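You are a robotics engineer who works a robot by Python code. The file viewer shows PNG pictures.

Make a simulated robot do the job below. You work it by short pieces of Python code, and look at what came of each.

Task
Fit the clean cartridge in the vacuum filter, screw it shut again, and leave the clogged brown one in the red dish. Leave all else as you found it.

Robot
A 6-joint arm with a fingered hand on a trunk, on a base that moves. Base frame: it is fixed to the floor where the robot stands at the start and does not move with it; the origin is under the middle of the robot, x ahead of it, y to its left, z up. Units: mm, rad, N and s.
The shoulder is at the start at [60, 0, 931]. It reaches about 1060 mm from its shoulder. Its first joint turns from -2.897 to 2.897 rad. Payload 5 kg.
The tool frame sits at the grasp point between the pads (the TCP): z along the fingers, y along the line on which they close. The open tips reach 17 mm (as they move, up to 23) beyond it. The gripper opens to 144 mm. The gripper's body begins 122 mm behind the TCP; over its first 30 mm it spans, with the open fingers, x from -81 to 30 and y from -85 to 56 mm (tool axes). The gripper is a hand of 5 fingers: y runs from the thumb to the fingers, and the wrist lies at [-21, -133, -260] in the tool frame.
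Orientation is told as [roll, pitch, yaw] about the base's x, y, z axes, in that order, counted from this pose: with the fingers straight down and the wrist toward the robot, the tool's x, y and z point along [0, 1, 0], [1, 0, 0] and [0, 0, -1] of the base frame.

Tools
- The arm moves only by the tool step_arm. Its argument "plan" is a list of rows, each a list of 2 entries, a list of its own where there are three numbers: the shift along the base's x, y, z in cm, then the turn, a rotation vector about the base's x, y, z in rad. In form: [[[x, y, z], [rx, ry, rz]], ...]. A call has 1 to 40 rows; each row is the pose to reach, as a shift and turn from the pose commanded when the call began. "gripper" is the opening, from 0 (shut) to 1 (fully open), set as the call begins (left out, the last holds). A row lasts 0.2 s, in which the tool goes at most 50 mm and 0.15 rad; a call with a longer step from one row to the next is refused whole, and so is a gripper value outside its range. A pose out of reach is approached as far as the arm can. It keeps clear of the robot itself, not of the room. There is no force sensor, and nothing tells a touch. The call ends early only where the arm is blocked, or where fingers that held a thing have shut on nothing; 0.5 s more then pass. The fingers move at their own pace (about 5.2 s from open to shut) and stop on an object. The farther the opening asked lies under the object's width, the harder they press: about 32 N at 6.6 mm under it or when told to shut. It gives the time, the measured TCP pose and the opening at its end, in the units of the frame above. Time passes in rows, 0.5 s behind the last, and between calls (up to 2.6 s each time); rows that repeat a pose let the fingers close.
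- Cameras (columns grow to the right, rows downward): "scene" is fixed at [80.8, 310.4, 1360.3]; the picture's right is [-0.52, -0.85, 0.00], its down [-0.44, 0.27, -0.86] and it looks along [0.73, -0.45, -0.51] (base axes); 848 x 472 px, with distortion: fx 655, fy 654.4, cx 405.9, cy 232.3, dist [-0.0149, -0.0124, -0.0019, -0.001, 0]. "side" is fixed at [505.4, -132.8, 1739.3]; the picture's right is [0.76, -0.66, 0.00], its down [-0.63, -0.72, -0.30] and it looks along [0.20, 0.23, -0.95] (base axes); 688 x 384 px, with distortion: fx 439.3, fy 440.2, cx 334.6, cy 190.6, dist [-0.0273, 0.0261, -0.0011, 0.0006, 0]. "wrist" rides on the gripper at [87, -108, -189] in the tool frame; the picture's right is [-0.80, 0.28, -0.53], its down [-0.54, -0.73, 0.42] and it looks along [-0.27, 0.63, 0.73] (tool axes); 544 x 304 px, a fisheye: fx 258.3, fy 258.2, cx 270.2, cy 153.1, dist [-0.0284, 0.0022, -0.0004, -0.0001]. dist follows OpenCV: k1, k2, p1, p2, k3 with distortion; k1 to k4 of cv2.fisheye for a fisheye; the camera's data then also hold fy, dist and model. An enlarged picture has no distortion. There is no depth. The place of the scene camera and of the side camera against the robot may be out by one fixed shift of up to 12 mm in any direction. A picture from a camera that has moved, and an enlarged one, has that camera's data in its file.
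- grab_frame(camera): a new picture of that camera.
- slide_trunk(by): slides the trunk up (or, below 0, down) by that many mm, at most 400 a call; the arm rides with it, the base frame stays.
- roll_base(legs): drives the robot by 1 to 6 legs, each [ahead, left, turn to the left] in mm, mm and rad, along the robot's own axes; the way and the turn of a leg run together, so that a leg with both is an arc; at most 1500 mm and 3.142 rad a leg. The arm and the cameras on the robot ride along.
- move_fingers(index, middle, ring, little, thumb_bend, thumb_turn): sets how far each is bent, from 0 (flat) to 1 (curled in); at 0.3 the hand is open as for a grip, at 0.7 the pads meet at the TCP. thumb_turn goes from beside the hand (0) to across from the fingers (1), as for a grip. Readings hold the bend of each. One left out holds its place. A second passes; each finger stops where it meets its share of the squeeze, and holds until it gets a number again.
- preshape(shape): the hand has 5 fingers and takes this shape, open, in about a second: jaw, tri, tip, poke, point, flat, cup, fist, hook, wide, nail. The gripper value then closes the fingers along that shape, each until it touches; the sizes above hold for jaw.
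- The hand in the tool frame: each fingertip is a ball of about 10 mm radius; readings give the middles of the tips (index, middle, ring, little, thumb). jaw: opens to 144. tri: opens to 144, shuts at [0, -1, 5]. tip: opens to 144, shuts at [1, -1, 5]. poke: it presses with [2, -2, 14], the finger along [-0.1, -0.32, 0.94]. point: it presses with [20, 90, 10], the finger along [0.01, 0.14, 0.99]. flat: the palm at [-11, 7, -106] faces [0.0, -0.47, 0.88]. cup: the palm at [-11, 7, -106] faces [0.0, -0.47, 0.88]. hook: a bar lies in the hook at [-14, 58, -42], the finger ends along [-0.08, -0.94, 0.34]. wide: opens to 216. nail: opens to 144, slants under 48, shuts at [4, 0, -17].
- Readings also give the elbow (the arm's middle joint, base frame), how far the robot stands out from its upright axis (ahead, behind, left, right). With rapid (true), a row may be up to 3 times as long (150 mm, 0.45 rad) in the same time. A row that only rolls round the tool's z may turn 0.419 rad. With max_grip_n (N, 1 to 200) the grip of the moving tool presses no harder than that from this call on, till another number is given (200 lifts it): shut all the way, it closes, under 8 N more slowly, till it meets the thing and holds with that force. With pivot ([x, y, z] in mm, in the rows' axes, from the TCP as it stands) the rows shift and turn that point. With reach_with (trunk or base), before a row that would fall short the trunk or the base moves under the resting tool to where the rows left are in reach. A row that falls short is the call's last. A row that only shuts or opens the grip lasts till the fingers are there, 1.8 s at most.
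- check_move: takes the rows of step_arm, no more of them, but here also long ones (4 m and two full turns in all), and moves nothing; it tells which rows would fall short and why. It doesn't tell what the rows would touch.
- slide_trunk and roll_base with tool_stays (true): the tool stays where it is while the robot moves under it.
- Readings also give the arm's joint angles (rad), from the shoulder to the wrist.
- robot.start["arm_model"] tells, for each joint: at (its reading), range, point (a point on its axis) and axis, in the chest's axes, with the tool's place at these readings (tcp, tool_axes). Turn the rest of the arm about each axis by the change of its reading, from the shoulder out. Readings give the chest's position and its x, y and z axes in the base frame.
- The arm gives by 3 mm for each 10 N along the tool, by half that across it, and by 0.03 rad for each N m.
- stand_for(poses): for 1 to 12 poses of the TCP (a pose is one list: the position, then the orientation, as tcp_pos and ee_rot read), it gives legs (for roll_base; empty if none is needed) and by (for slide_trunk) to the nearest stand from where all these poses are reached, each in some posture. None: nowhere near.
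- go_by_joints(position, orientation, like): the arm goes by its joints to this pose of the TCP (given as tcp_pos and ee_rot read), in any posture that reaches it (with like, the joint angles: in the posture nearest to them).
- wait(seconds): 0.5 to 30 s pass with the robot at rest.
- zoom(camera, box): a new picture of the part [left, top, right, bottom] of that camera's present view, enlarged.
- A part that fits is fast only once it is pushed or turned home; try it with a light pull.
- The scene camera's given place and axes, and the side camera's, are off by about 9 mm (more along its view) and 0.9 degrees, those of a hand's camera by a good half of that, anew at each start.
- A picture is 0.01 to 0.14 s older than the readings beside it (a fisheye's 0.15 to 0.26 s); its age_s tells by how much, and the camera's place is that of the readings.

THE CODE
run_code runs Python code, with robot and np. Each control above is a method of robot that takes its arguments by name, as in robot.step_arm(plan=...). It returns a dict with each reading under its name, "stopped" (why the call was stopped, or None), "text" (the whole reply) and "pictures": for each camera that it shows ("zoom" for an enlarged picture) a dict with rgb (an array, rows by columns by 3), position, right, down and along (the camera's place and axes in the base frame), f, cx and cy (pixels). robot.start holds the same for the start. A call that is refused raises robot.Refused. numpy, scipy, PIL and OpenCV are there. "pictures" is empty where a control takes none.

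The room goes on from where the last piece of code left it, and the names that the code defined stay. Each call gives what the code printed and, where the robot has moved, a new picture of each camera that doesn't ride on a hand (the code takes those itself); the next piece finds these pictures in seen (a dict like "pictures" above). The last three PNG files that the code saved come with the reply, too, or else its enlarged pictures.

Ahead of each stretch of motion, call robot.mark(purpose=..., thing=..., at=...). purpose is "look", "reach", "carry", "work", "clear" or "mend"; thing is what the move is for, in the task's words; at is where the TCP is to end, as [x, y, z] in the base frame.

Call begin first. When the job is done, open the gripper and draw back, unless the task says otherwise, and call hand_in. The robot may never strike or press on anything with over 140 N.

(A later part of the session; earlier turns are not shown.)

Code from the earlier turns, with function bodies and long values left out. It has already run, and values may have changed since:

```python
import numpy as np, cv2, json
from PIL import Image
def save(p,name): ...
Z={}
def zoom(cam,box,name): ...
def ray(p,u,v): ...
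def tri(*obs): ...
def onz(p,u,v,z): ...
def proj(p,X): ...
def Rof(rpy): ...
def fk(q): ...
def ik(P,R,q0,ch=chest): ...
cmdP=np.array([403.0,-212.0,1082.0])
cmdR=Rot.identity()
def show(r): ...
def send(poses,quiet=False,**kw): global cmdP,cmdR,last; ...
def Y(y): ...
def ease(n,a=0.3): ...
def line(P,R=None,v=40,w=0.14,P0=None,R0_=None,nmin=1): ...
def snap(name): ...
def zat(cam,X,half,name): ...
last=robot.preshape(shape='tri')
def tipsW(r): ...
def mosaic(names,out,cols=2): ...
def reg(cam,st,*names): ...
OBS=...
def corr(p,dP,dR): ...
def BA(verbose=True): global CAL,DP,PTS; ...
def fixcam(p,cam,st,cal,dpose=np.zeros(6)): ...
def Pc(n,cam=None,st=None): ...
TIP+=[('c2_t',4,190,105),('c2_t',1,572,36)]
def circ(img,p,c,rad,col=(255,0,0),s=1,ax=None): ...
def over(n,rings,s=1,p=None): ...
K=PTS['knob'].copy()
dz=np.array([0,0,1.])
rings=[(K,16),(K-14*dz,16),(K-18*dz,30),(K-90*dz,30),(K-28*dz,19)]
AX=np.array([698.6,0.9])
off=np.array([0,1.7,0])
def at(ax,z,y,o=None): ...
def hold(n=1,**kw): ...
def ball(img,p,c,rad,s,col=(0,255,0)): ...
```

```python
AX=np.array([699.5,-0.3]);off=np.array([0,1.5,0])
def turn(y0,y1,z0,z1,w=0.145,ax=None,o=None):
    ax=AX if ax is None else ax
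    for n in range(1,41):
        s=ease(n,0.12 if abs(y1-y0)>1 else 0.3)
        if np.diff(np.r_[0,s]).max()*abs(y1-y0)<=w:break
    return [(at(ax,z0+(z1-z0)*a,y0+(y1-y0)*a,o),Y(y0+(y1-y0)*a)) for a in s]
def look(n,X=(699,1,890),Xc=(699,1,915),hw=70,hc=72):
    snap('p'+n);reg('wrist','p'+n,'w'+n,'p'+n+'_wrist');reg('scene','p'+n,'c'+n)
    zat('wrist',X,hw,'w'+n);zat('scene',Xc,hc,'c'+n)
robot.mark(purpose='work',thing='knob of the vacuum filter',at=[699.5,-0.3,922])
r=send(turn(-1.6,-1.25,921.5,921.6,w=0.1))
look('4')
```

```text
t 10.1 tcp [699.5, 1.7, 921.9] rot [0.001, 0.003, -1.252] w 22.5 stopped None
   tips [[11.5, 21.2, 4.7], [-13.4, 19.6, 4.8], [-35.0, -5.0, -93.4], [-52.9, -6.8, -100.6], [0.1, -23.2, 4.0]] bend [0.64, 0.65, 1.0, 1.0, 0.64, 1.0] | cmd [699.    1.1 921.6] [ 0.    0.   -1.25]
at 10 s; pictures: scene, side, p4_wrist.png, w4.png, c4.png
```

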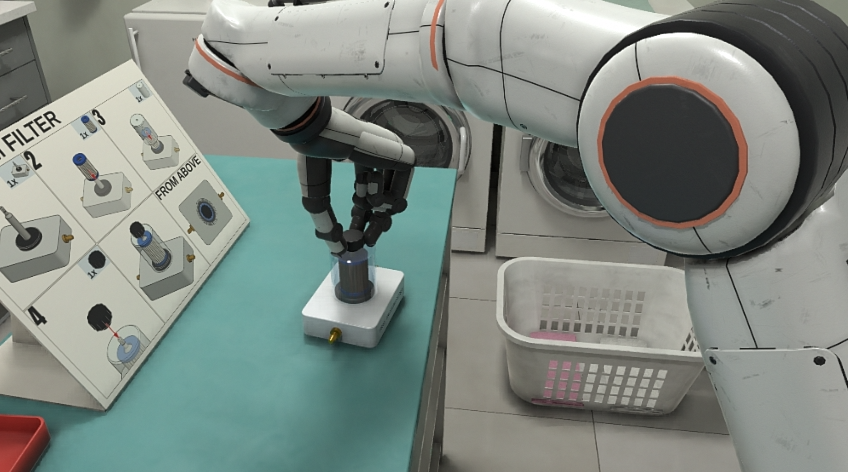

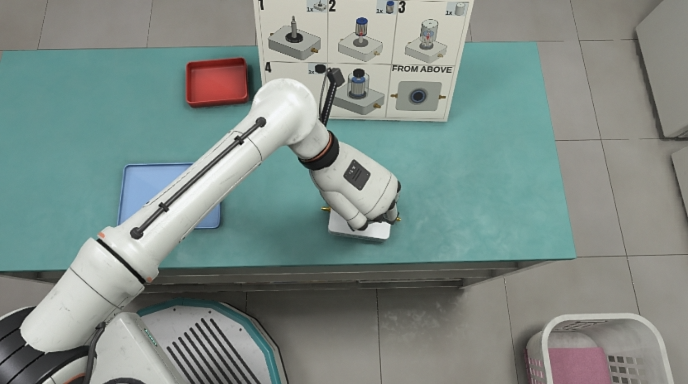

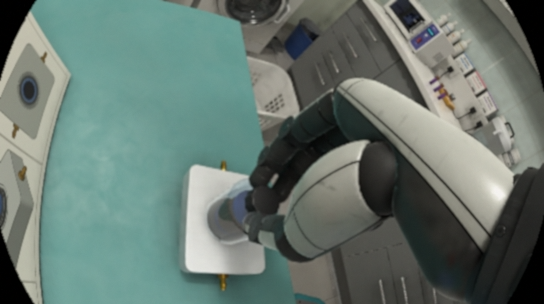

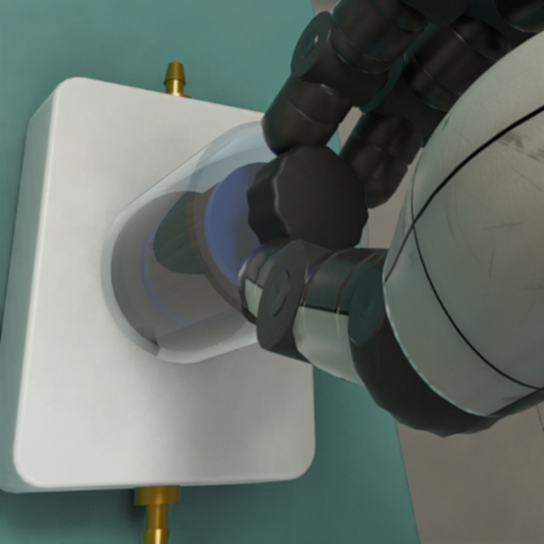

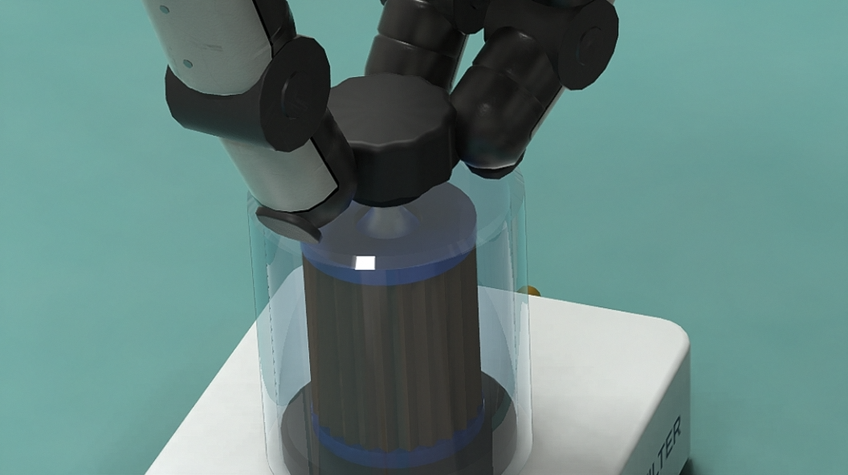

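```python
def chk(poses):
    plan=[[list(map(float,(np.array(p)-cmdP)/10)),list(map(float,(R*cmdR.inv()).as_rotvec()))] for p,R in poses]
    return robot.check_move(plan=plan)['text']
ps=turn(-1.25,1.6,921.6,922.5);c=chk(ps);print(c,last['trunk travel left (down, up)'])
if 'would fall short: row' not in c:
    r=send(ps);look('5');print(last['joint angles'],last['trunk travel left (down, up)'])
```

```text
every row is in reach
fingertips at the last pose, as now bent (base frame): [[687.0, 19.0, 917.0], [712.0, 19.0, 917.0], [735.0, -7.0, 1015.0], [753.0, -7.0, 1022.0], [700.0, -24.0, 918.0]] [-340.0, 250.0]
t 15.2 tcp [701.3, -1.9, 922.5] rot [-0.003, 0.002, 1.599] w 21.8 stopped None
   tips [[13.0, 20.8, 5.3], [-11.9, 21.4, 6.1], [-36.2, -5.7, -92.8], [-52.9, -7.1, -101.0], [-1.2, -21.1, 2.7]] bend [0.64, 0.64, 1.0, 1.0, 0.63, 1.0] | cmd [699.5  -1.8 922.5] [0.  0.  1.6]
[0.201, 0.728, 0.0, 0.901, -0.054, 2.039, -2.475] [-340.0, 250.0]
at 15 s; pictures: scene, side, p5_wrist.png, w5.png, c5.png
```

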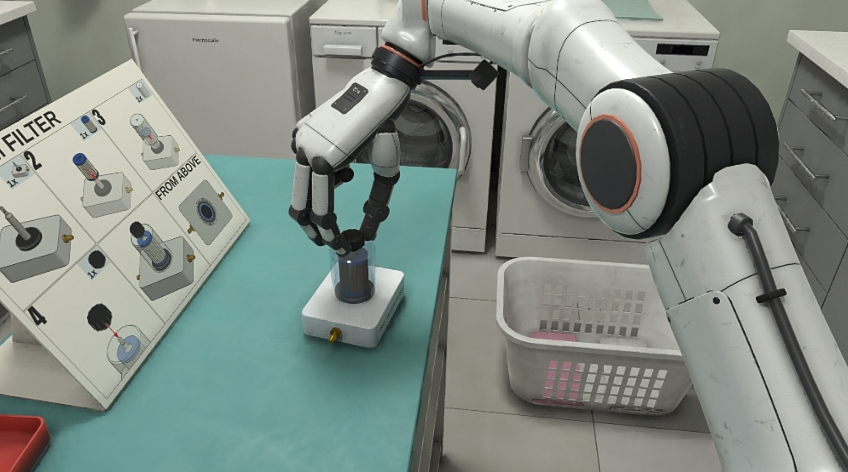

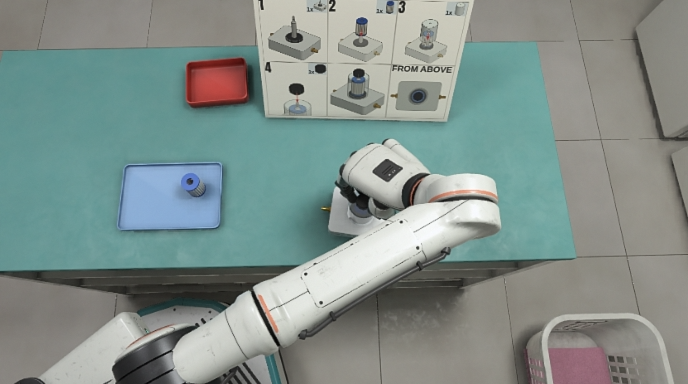

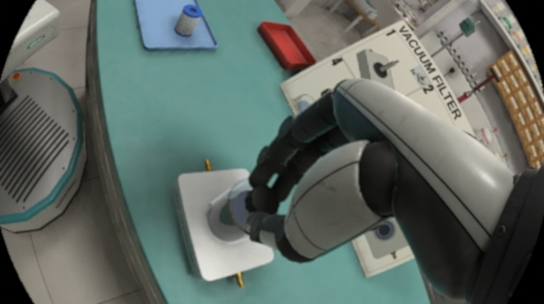

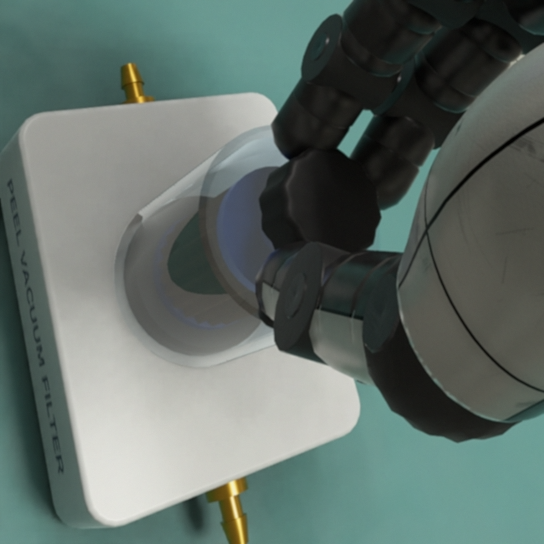

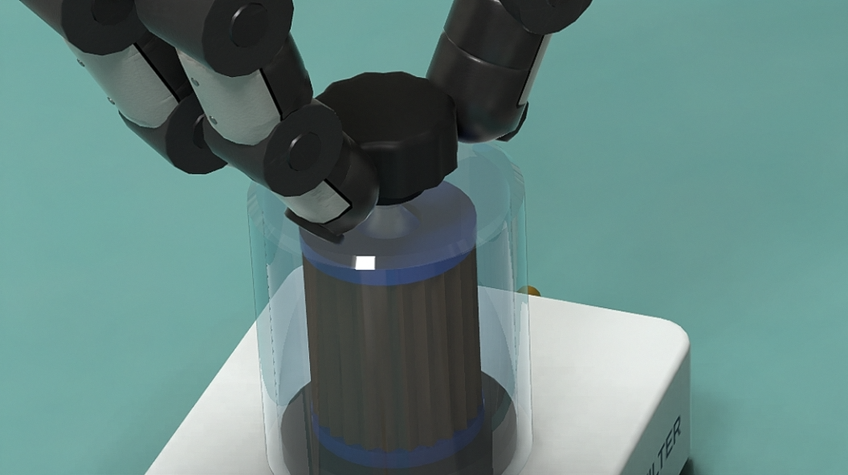

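```python
zat('wrist',[464,279,830],30,'w5_c');zat('wrist',[655,455,815],45,'w5_d');reg('wrist','p5','w5_c','w5_d')
zoom('side',[262,5,377,69],'s_i1');zoom('scene',[0,190,142,269],'c_i1');zoom('scene',[50,295,192,374],'c_i4')
mosaic(['w5_c','w5_d'],'m1.png');mosaic(['c_i1','c_i4'],'m2.png',1)
def crop(n,b,s=3): return cv2.resize(Z[n]['rgb'][b[1]:b[3],b[0]:b[2]],None,fx=s,fy=s,interpolation=cv2.INTER_CUBIC)
mosaic([crop(n,(290,50,490,250)) for n in('c3','c4','c5')],'m3.png',3)
```

```text
s_i1 {'position': array([ 505.4, -132.8, 1739.3]), 'right': array([ 0.755, -0.655,  0.   ]), 'down': array([-0.626, -0.721, -0.298]), 'along': array([ 0.196,  0.225, -0.955]), 'f': 2610.2, 'cx': 434.4, 'cy': 1104.1, 'age_s': 0.073}
c_i1 {'position': array([  80.8,  310.4, 1360.3]), 'right': array([-0.521, -0.854,  0.   ]), 'down': array([-0.436,  0.266, -0.86 ]), 'along': array([ 0.734, -0.448, -0.511]), 'f': 3854.3, 'cx': 2402.7, 'cy': 251.4, 'age_s': 0.064}
c_i4 {'position': array([  80.8,  310.4, 1360.3]), 'right': array([-0.521, -0.854,  0.   ]), 'down': array([-0.436,  0.266, -0.86 ]), 'along': array([ 0.734, -0.448, -0.511]), 'f': 3863.5, 'cx': 2111.3, 'cy': -370.5, 'age_s': 0.064}
at 15 s; pictures: m1.png, m2.png, m3.png
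```

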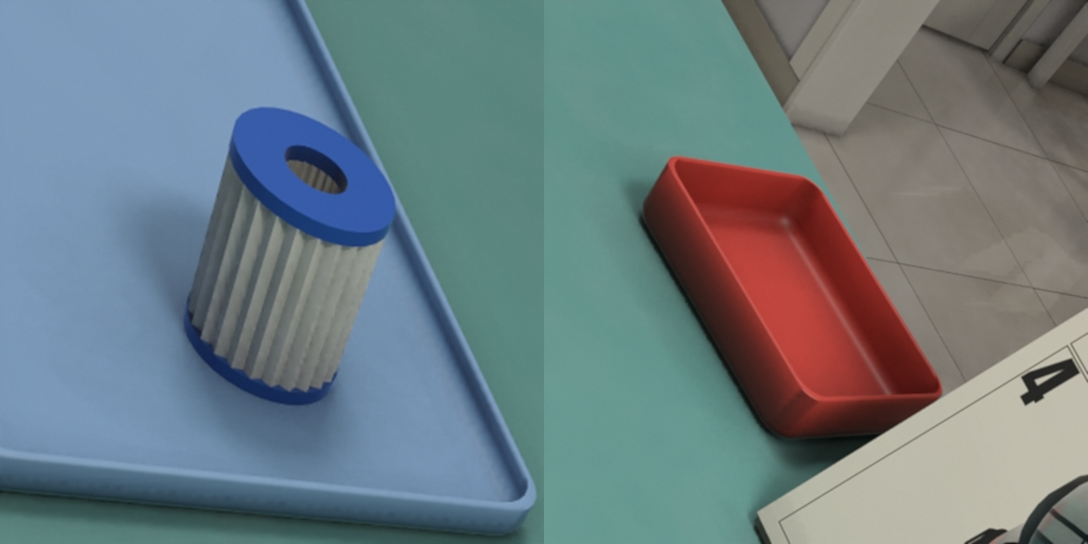

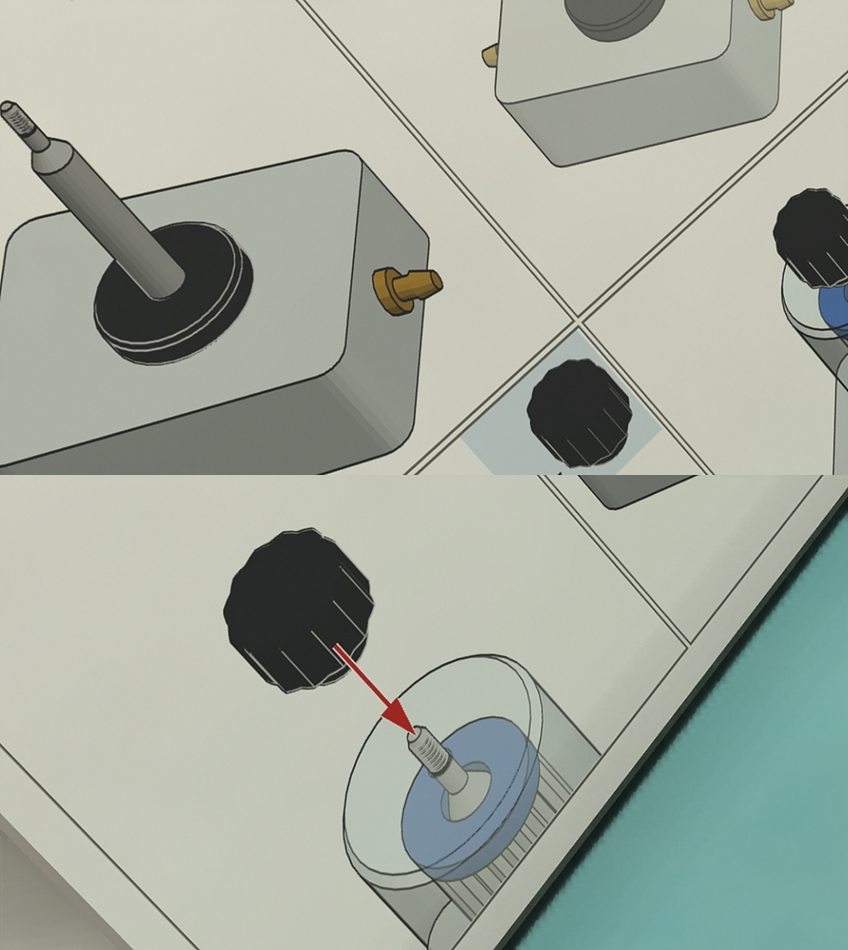

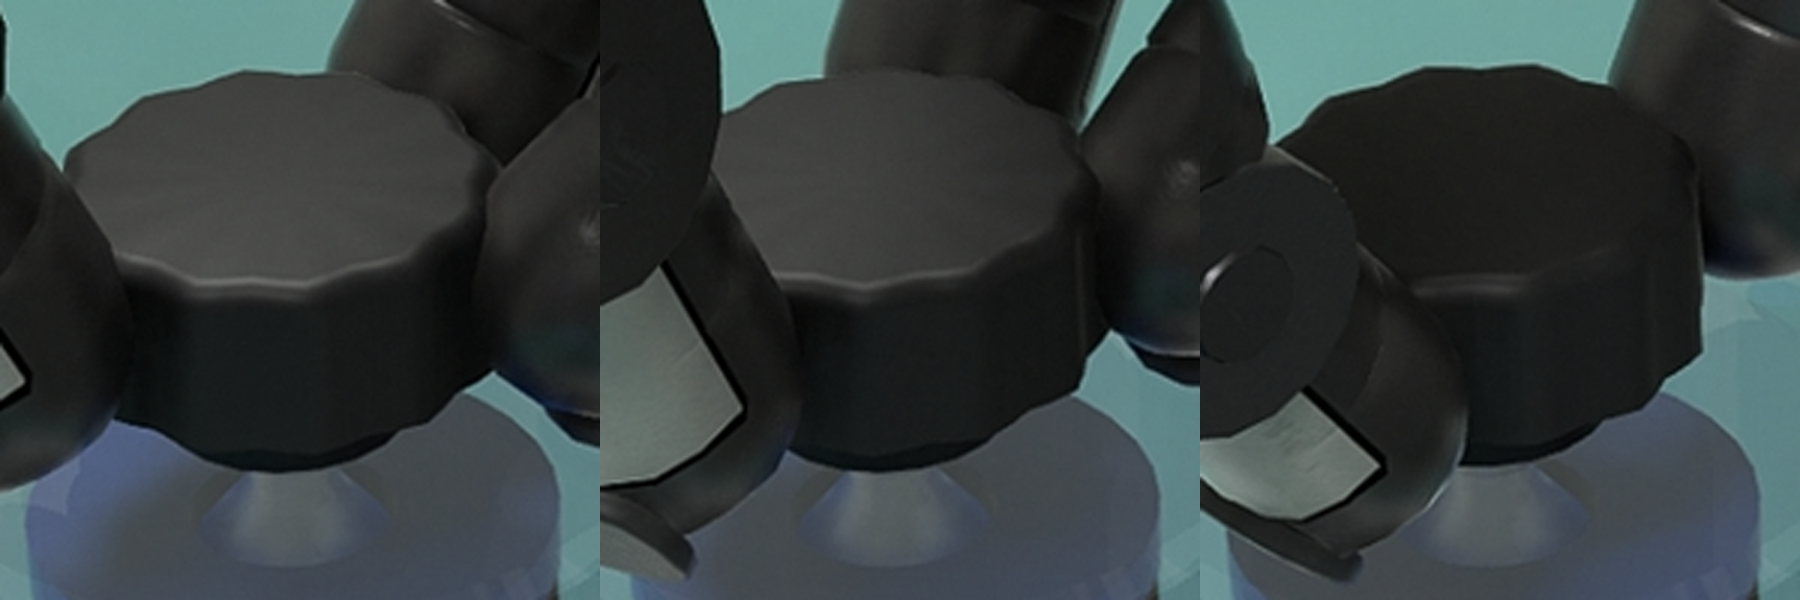

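```python
OBS['bL']+=[('w3',244,534),('w5',128.5,65.5)];OBS['bR']+=[('w3',110.5,61),('w4',175,64)]
OBS['cart']+=[('w5_c',316,169)];OBS['shL']+=[('w5_d',213,513)]
BA(False)
def back(y0,y1,g=0.33,w=0.22):
    for n in range(1,40):
        s=ease(n,0.2)
        if np.diff(np.r_[0,s]).max()*abs(y1-y0)<=w:break
    P=cmdP.copy()
    return send([(P,cmdR)]+[(P,Y(y0+(y1-y0)*a)) for a in s],gripper=g)
print(chk([(cmdP,Y(y)) for y in (1.75,1,0,-1,-1.5)]))
q=np.array(last['joint angles'])
for y in np.arange(1.75,-1.9,-0.3):
    q,e=ik(cmdP,Rof([0,0,y]),q);print(round(y,2),q)
```

```text
cost 43.70014191187271 90
scene [-4.729 -8.665 -9.883 11.932  9.446 -2.177] [1.641 2.17  1.629 2.026 2.04  2.608]
side [ -1.915  -3.365 -11.065  -3.976  -3.675   6.515] [2.613 3.053 2.456 3.52  2.821 2.588]
wrist [-2.809 -3.402 -3.982 -0.102 -5.373  1.856] [0.79  0.802 1.008 1.889 1.81  2.463]
knob [700.1   0.3 923.5] [0.4 0.5 0.8]
bL [644.9  63.6 820.4] [0.5 0.5 0.9]
bR [755.8 -63.9 820.6] [0.5 0.5 0.9]
shR [1001.4   37.   806. ] [1.3 0.9 1.5]
shK [966.1 111.6 862.3] [1.4 0.9 1.5]
shL [689.1 319.6 805.6] [1.1 1.3 1.4]
shT [1094.6  147.8 1067.7] [6.  1.7 2.3]
tc [ 989.8 -368.8  799.1] [1.9 1.7 2.3]
tf [1332.1   48.2  799.2] [3.7 1.8 2.6]
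wm [1832.8 -752.8  777.6] [17.7 12.4  6.9]
cart [465.8 279.5 855.6] [1.  1.2 1.4]
every row is in reach
fingertips at the last pose, as now bent (base frame): [[714.0, -22.0, 917.0], [688.0, -24.0, 916.0], [663.0, 2.0, 1015.0], [646.0, 2.0, 1023.0], [697.0, 19.0, 919.0]]
1.75 [ 0.186  0.826  0.     0.746 -0.188  2.239 -2.668]
1.45 [ 0.208  0.659  0.     1.022  0.052  1.861 -2.298]
1.15 [ 0.214  0.518  0.     1.241  0.205  1.544 -1.973]
0.85 [ 0.201  0.395  0.     1.421  0.292  1.254 -1.642]
0.55 [ 0.164  0.295  0.     1.56   0.288  0.992 -1.257]
0.25 [ 0.106  0.223  0.     1.655  0.136  0.788 -0.763]
-0.05 [ 0.031  0.187  0.     1.7   -0.202  0.707 -0.152]
-0.35 [-0.048  0.193  0.     1.693 -0.585  0.796  0.415]
-0.65 [-0.119  0.239  0.     1.634 -0.853  1.008  0.795]
-0.95 [-0.172  0.319  0.     1.527 -1.016  1.276  1.022]
-1.25 [-0.202  0.426  0.     1.377 -1.128  1.567  1.156]
-1.55 [-0.211  0.553  0.     1.188 -1.232  1.878  1.224]
-1.85 [-0.2    0.699  0.     0.956 -1.373  2.229  1.217]
at 15 s; pictures: scene, side
```

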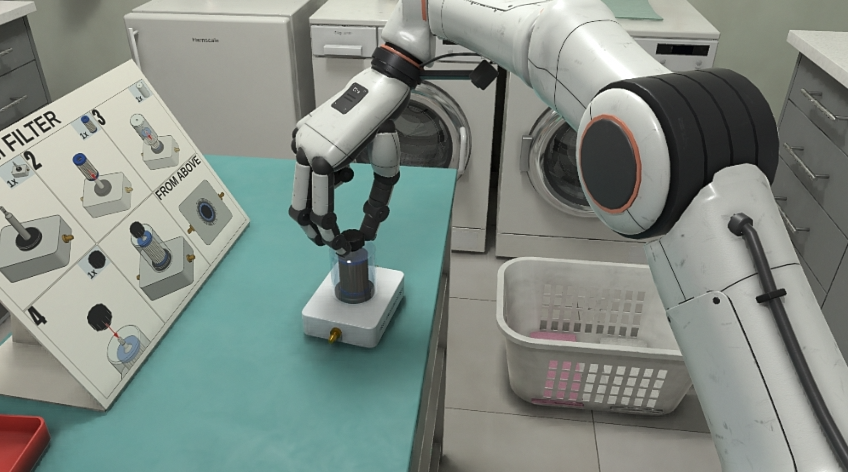

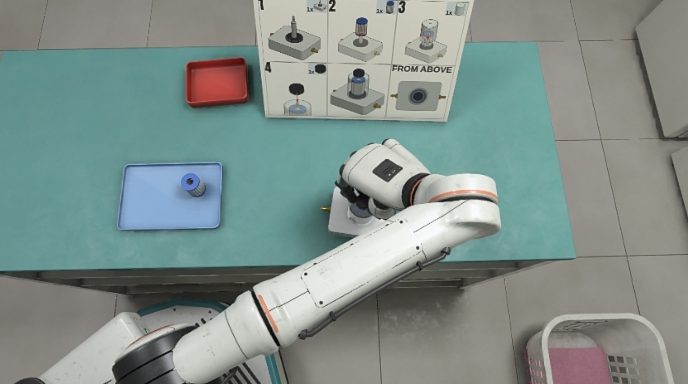

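```python
AX=np.array([700.1,0.2]);off=np.array([0,1.2,0]);YA,YB=-1.85,1.72
total=3.2
def yaw(): return cmdR.as_euler('xyz')[2]
def unscrew(n,zg,bias=2.0):
    global total
    robot.mark(purpose='work',thing='knob of the vacuum filter',at=[AX[0],AX[1],zg])
    r=send([(cmdP.copy(),cmdR)]+turn(yaw(),YA,cmdP[2],zg,w=0.148),gripper=0.31)
    assert not r['stopped']
    zat('scene',(699,1,915),72,'k'+n);reg('scene','p0','k'+n)
    r=hold(1,gripper=0.0,max_grip_n=20)
    r=send(turn(YA,YB,zg,zg+0.57+bias,w=0.148));total+=YB-YA
    look(n);print('turns',total/2/np.pi)
unscrew('6',922.3)
mosaic([crop(n,(290,30,490,250)) for n in('c5','k6','c6')],'m3.png',3)
```

```text
t 22.0 tcp [699.4, 2.6, 922.8] rot [0.001, 0.0, -1.847] w 44.8 stopped None
   tips [[12.9, 31.2, 6.0], [-13.3, 31.9, 5.6], [-35.6, -10.1, -78.8], [-52.3, -11.4, -86.5], [0.2, -33.9, 3.9]] bend [0.58, 0.58, 0.95, 0.96, 0.57, 1.0] | cmd [700.4   1.4 922.3] [ 0.    0.   -1.85]
t 23.7 tcp [701.2, 0.5, 921.2] rot [0.0, -0.002, -1.847] w 24.1 stopped None
   tips [[13.1, 20.2, 5.2], [-13.9, 20.8, 4.9], [-34.8, -9.6, -86.7], [-51.0, -10.3, -93.9], [1.3, -22.6, 4.0]] bend [0.64, 0.64, 0.98, 0.99, 0.63, 1.0] | cmd [700.4   1.4 922.3] [ 0.    0.   -1.85]
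t 29.7 tcp [700.7, -1.2, 923.2] rot [-0.003, -0.005, 1.718] w 21.9 stopped None
   tips [[13.3, 21.5, 6.6], [-13.0, 21.0, 6.2], [-35.9, -6.2, -92.6], [-52.9, -7.0, -99.9], [1.4, -22.8, 3.8]] bend [0.64, 0.64, 1.0, 1.0, 0.63, 1.0] | cmd [700.3  -1.  924.9] [0.   0.   1.72]
turns 1.0774789647321315
at 30 s; pictures: scene, side, w6.png, c6.png, m3.png
```

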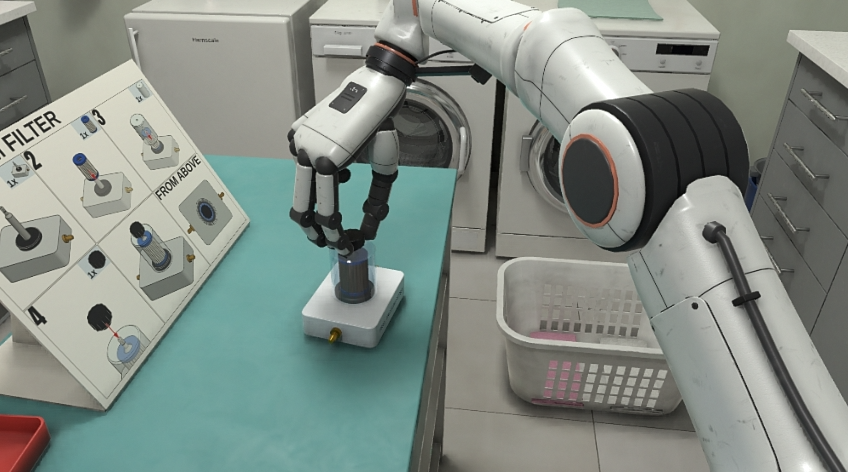

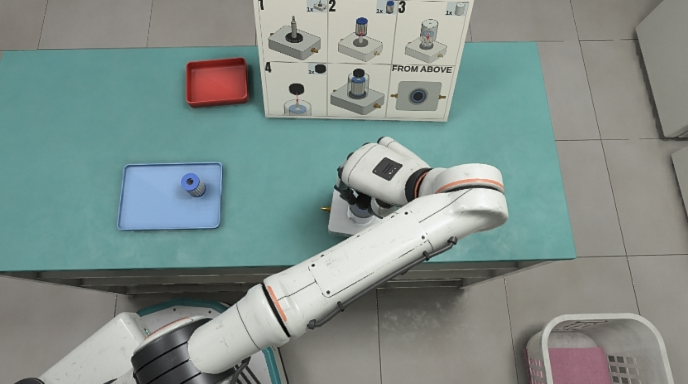

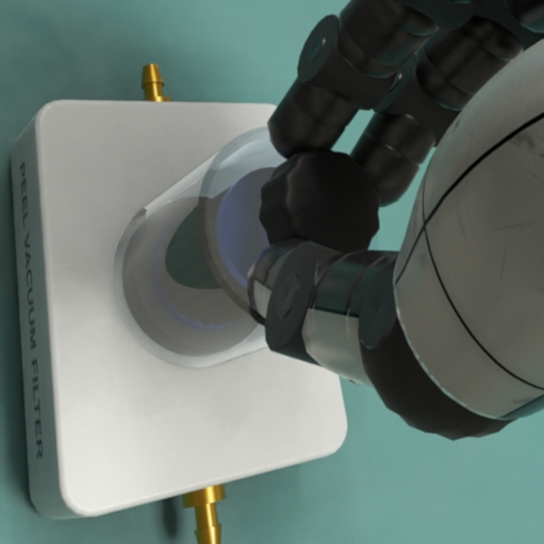

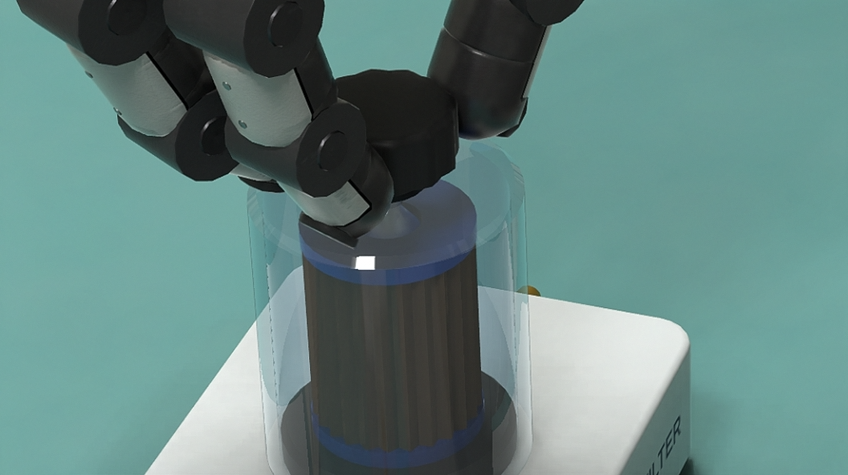

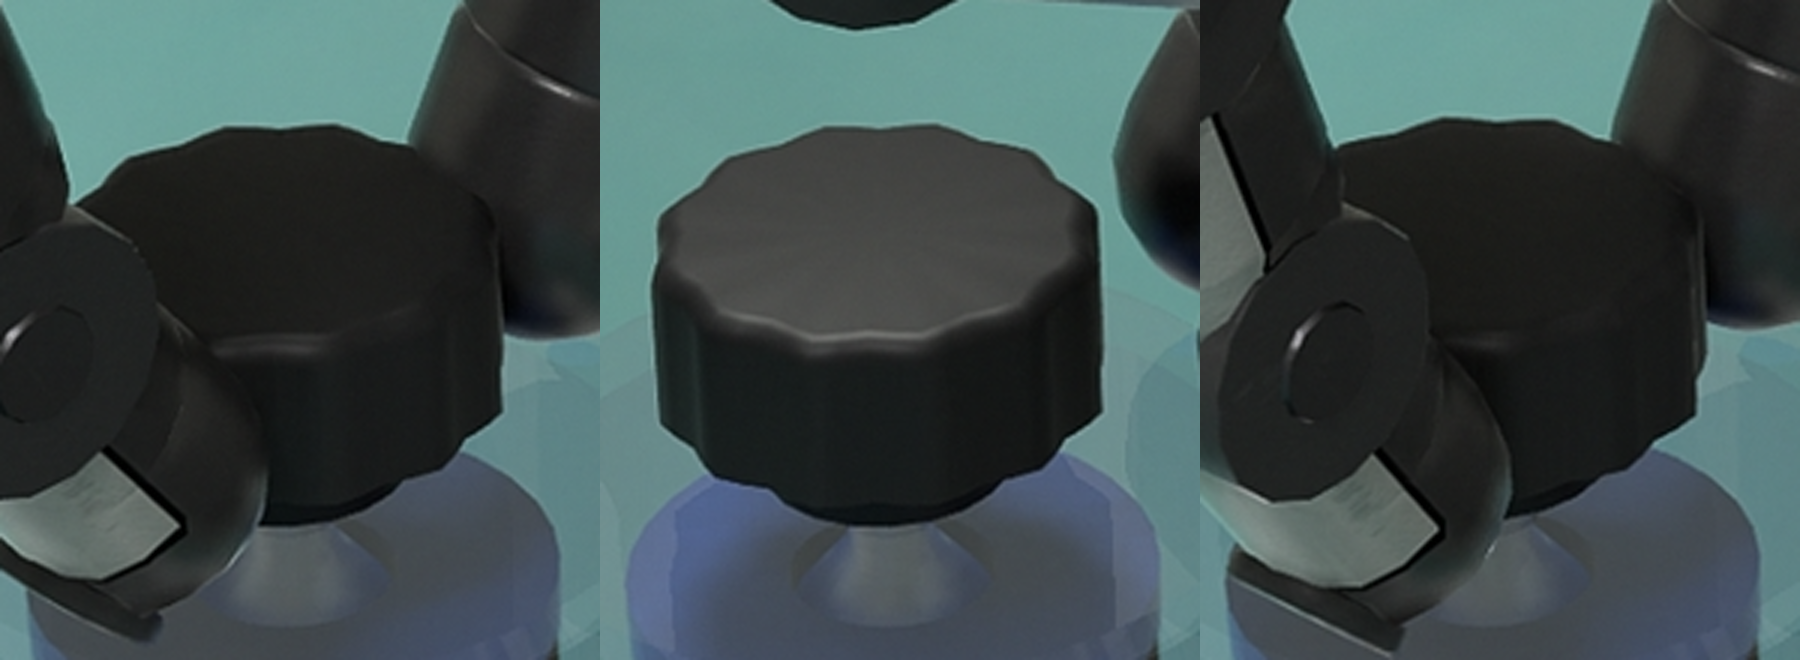

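```python
def ktop(n,c0=360,c1=410,r0=20):
    im=Z[n]['rgb'].astype(float)[:,c0:c1,1];out=[]
    for col in im.T:
        i=r0+np.argmax(col[r0:]>130);j=i+np.argmax(col[i:]<100)
        out.append(j-1+(col[j-1]-100)/(col[j-1]-col[j]))
    return np.mean(out)
unscrew('7',922.9)
mosaic([crop(n,(290,30,490,250)) for n in('c6','k7','c7')],'m3.png',3)
print([round(ktop(n),2) for n in('c5','k6','c6','k7','c7')])
```

```text
t 36.8 tcp [700.2, 1.0, 923.5] rot [0.001, -0.003, -1.854] w 46.3 stopped None
   tips [[12.0, 33.4, 4.3], [-13.6, 31.9, 5.7], [-35.0, -9.9, -78.4], [-51.9, -11.1, -88.3], [0.0, -33.8, 4.0]] bend [0.57, 0.58, 0.95, 0.96, 0.57, 1.0] | cmd [700.4   1.4 922.9] [ 0.    0.   -1.85]
t 38.7 tcp [699.7, 1.5, 922.1] rot [0.0, -0.003, -1.852] w 25.1 stopped None
   tips [[13.2, 21.2, 5.4], [-13.4, 20.7, 6.1], [-35.3, -10.1, -87.1], [-51.3, -9.7, -96.6], [0.1, -23.5, 4.7]] bend [0.64, 0.64, 0.99, 1.0, 0.63, 1.0] | cmd [700.4   1.4 922.9] [ 0.    0.   -1.85]
t 44.8 tcp [700.5, -2.2, 924.0] rot [-0.007, -0.002, 1.724] w 22.1 stopped None
   tips [[12.4, 20.8, 6.4], [-11.6, 19.6, 5.3], [-35.3, -6.2, -93.2], [-52.9, -7.6, -99.9], [0.1, -23.5, 4.7]] bend [0.64, 0.64, 1.0, 1.0, 0.63, 1.0] | cmd [700.3  -1.  925.5] [0.   0.   1.72]
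turns 1.6456621115701977
[np.float64(71.95), np.float64(72.0), np.float64(69.63), np.float64(69.74), np.float64(67.07)]
at 45 s; pictures: scene, side, w7.png, c7.png, m3.png
```

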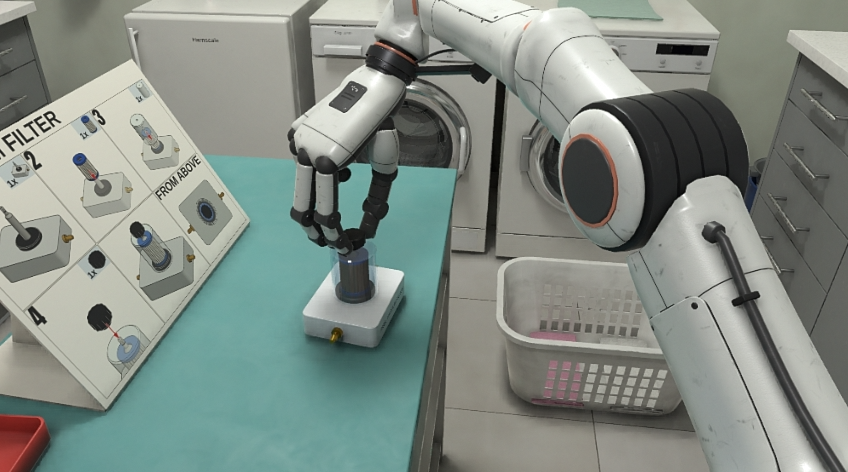

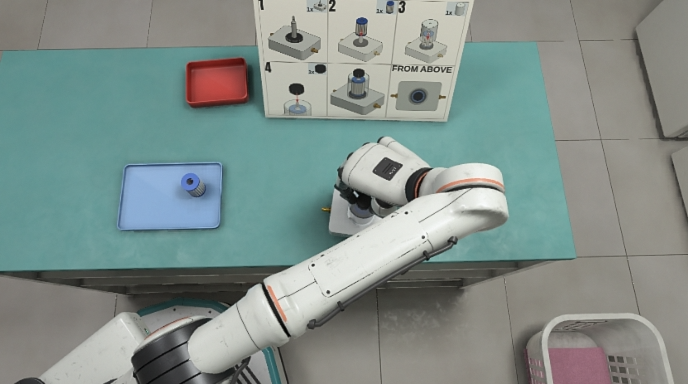

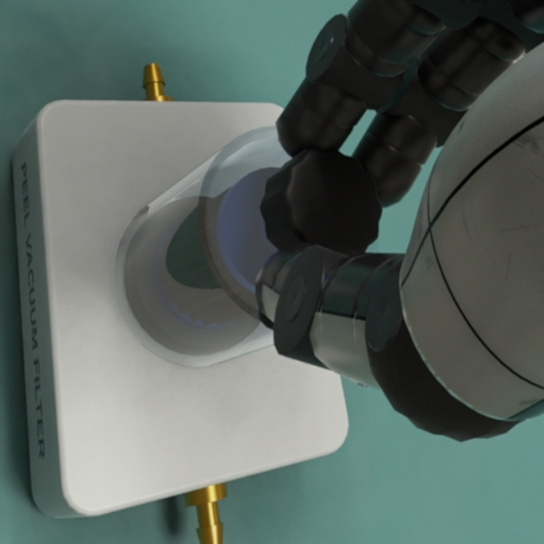

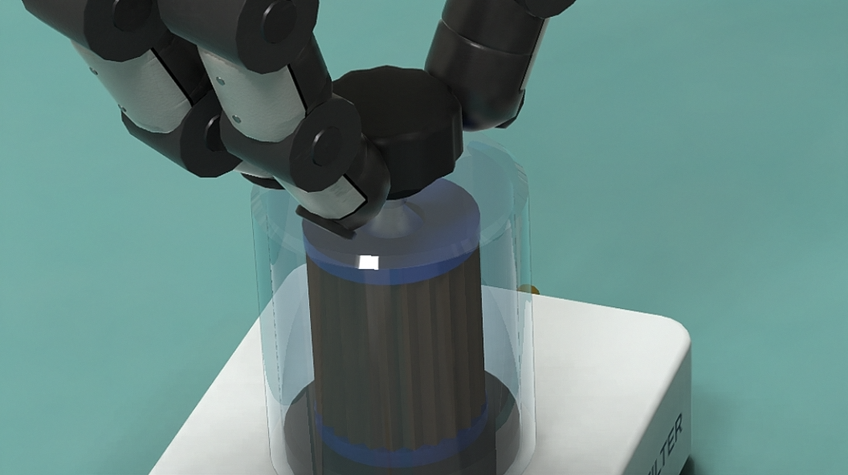

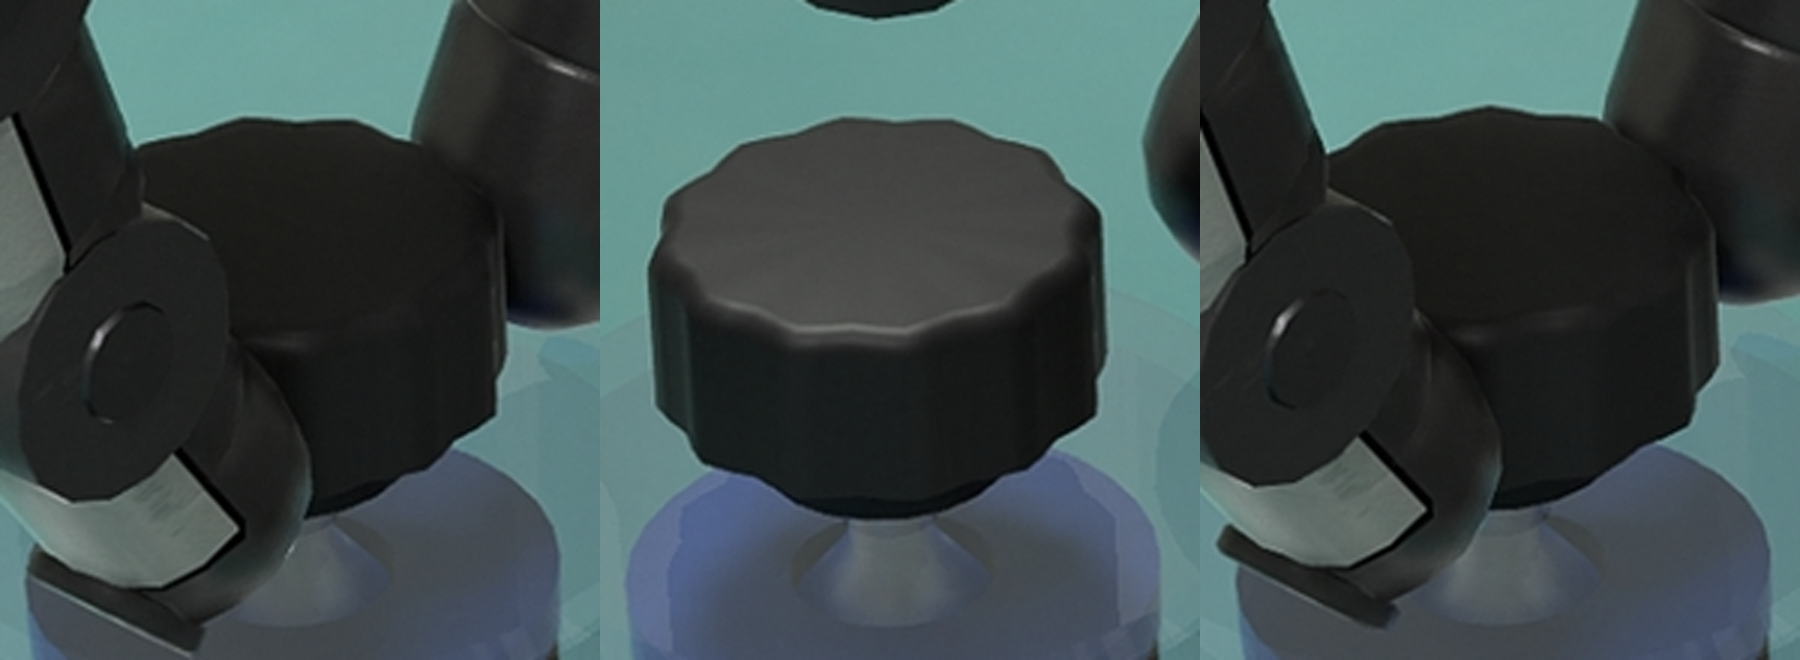

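```python
AX=np.array([700.0,-0.5])
unscrew('8',923.3,bias=1.2)
mosaic([crop(n,(290,30,490,250)) for n in('c7','k8','c8')],'m3.png',3)
print([round(ktop(n),2) for n in('c7','k8','c8')])
```

```text
t 51.9 tcp [700.2, 0.7, 923.3] rot [0.002, -0.004, -1.85] w 44.4 stopped None
   tips [[12.5, 32.1, 6.3], [-11.9, 32.8, 6.6], [-34.5, -10.2, -79.0], [-52.3, -10.7, -88.4], [-0.3, -34.2, 3.5]] bend [0.57, 0.57, 0.95, 0.96, 0.57, 1.0] | cmd [700.3   0.7 923.3] [ 0.    0.   -1.85]
t 53.6 tcp [700.7, 0.4, 924.1] rot [0.003, -0.005, -1.849] w 20.9 stopped None
   tips [[11.6, 19.7, 6.7], [-12.0, 19.3, 5.6], [-34.3, -10.3, -86.6], [-50.6, -10.9, -94.8], [0.1, -23.0, 4.5]] bend [0.64, 0.64, 0.99, 1.0, 0.63, 1.0] | cmd [700.3   0.7 923.3] [ 0.    0.   -1.85]
t 59.7 tcp [700.1, -0.5, 925.2] rot [-0.002, -0.004, 1.722] w 20.5 stopped None
   tips [[12.7, 20.7, 6.9], [-12.8, 19.7, 6.4], [-35.8, -5.6, -93.0], [-53.6, -7.4, -100.0], [0.1, -23.0, 4.5]] bend [0.64, 0.64, 1.0, 1.0, 0.63, 1.0] | cmd [700.2  -1.7 925.1] [0.   0.   1.72]
turns 2.213845258408264
[np.float64(67.07), np.float64(67.14), np.float64(64.59)]
at 60 s; pictures: scene, side, w8.png, c8.png, m3.png
```

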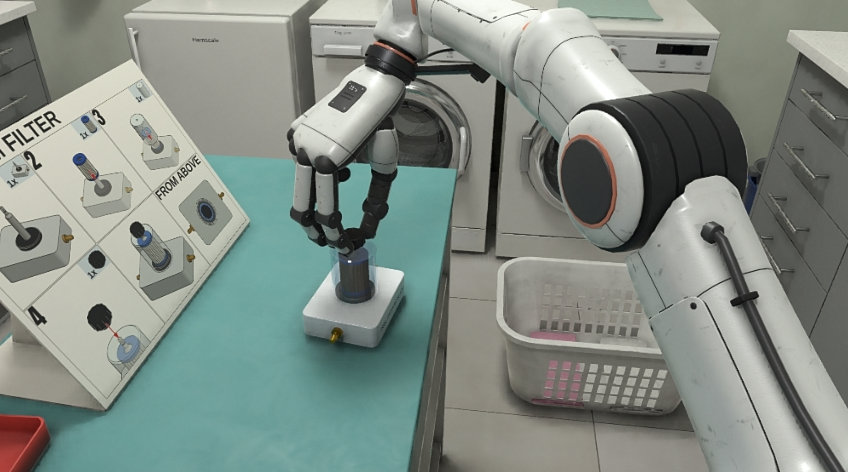

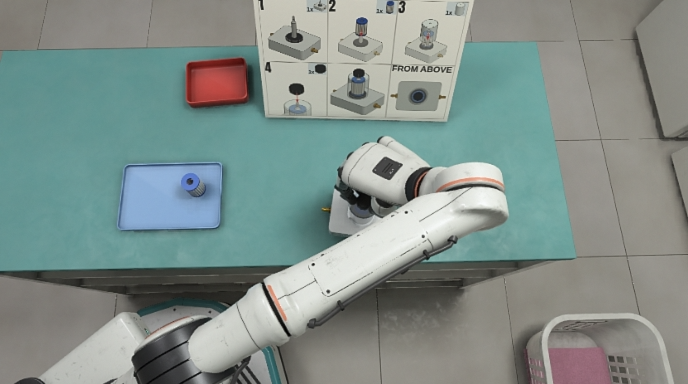

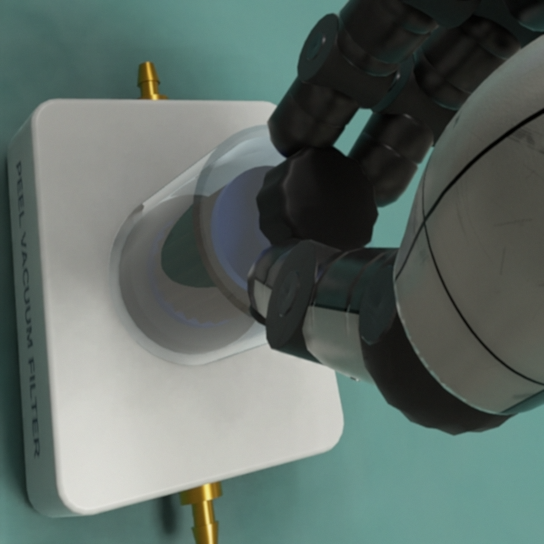

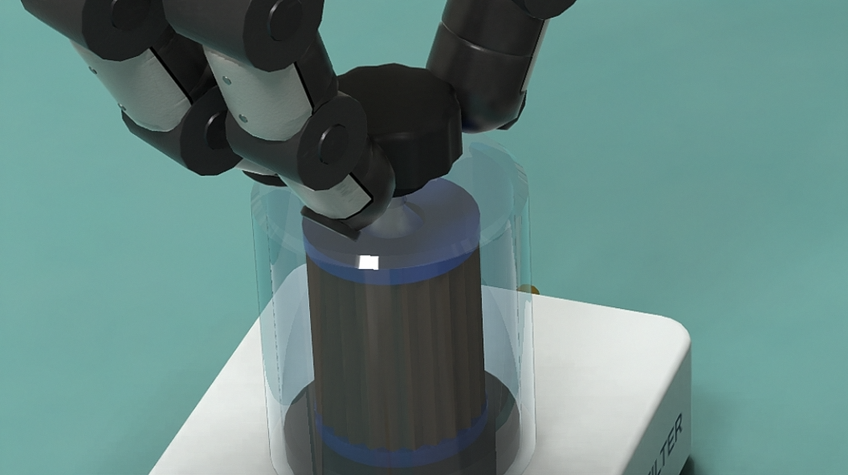

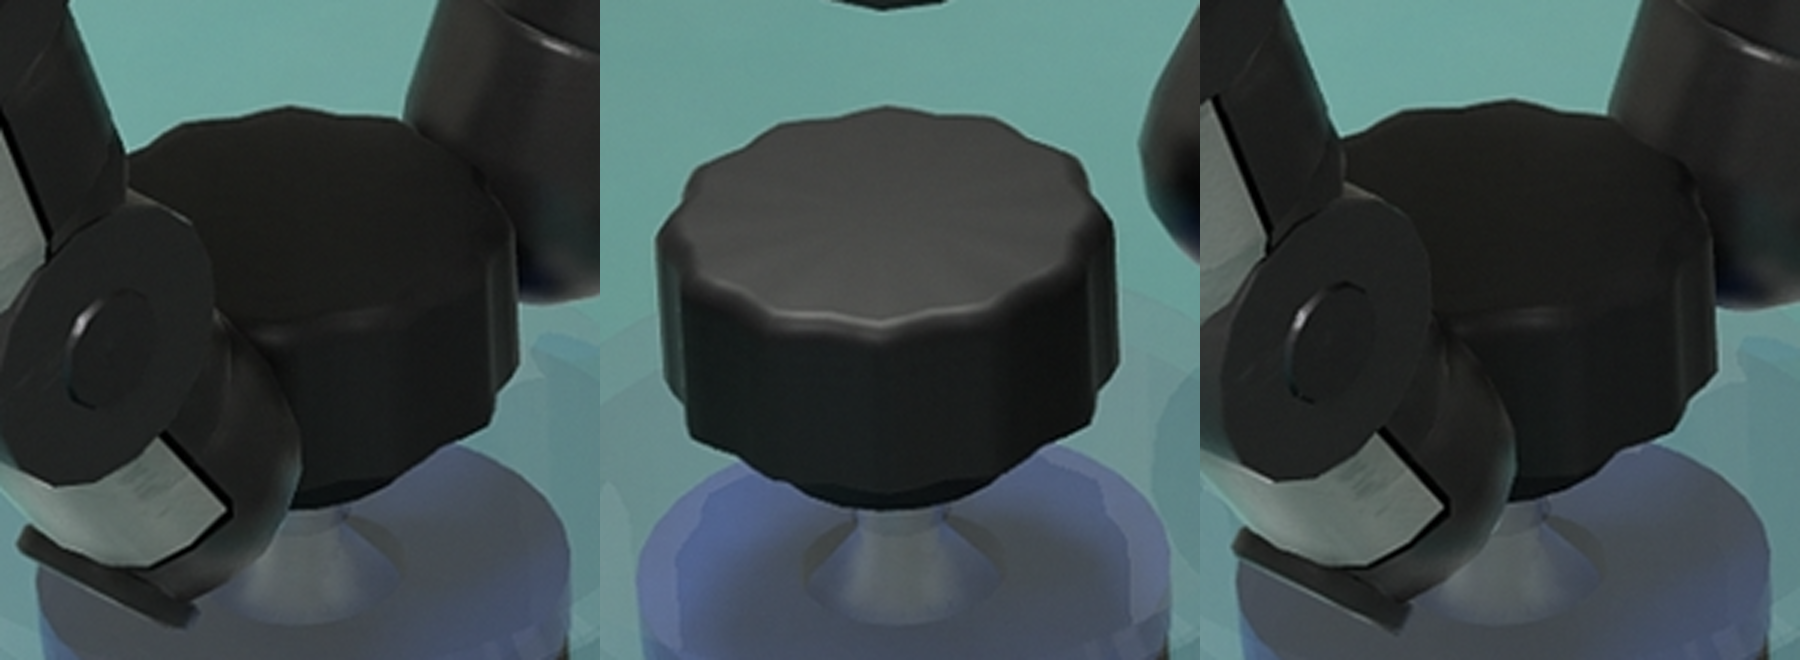

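```python
r=send([(cmdP+2.5*dz,cmdR)])
look('9');print([round(ktop(n),2) for n in('c8','c9')])
mosaic([crop(n,(290,30,490,250)) for n in('c8','c9')],'m3.png',2)
```

```text
t 60.4 tcp [700.4, -0.7, 925.6] rot [0.004, -0.004, 1.722] w 20.4 stopped None
   tips [[12.7, 20.7, 6.9], [-12.0, 19.8, 6.0], [-35.8, -5.6, -93.0], [-53.6, -7.4, -100.0], [0.1, -23.0, 4.5]] bend [0.64, 0.64, 1.0, 1.0, 0.63, 1.0] | cmd [700.2  -1.7 927.6] [0.   0.   1.72]
[np.float64(64.59), np.float64(64.59)]
at 60 s; pictures: scene, side, w9.png, c9.png, m3.png
```

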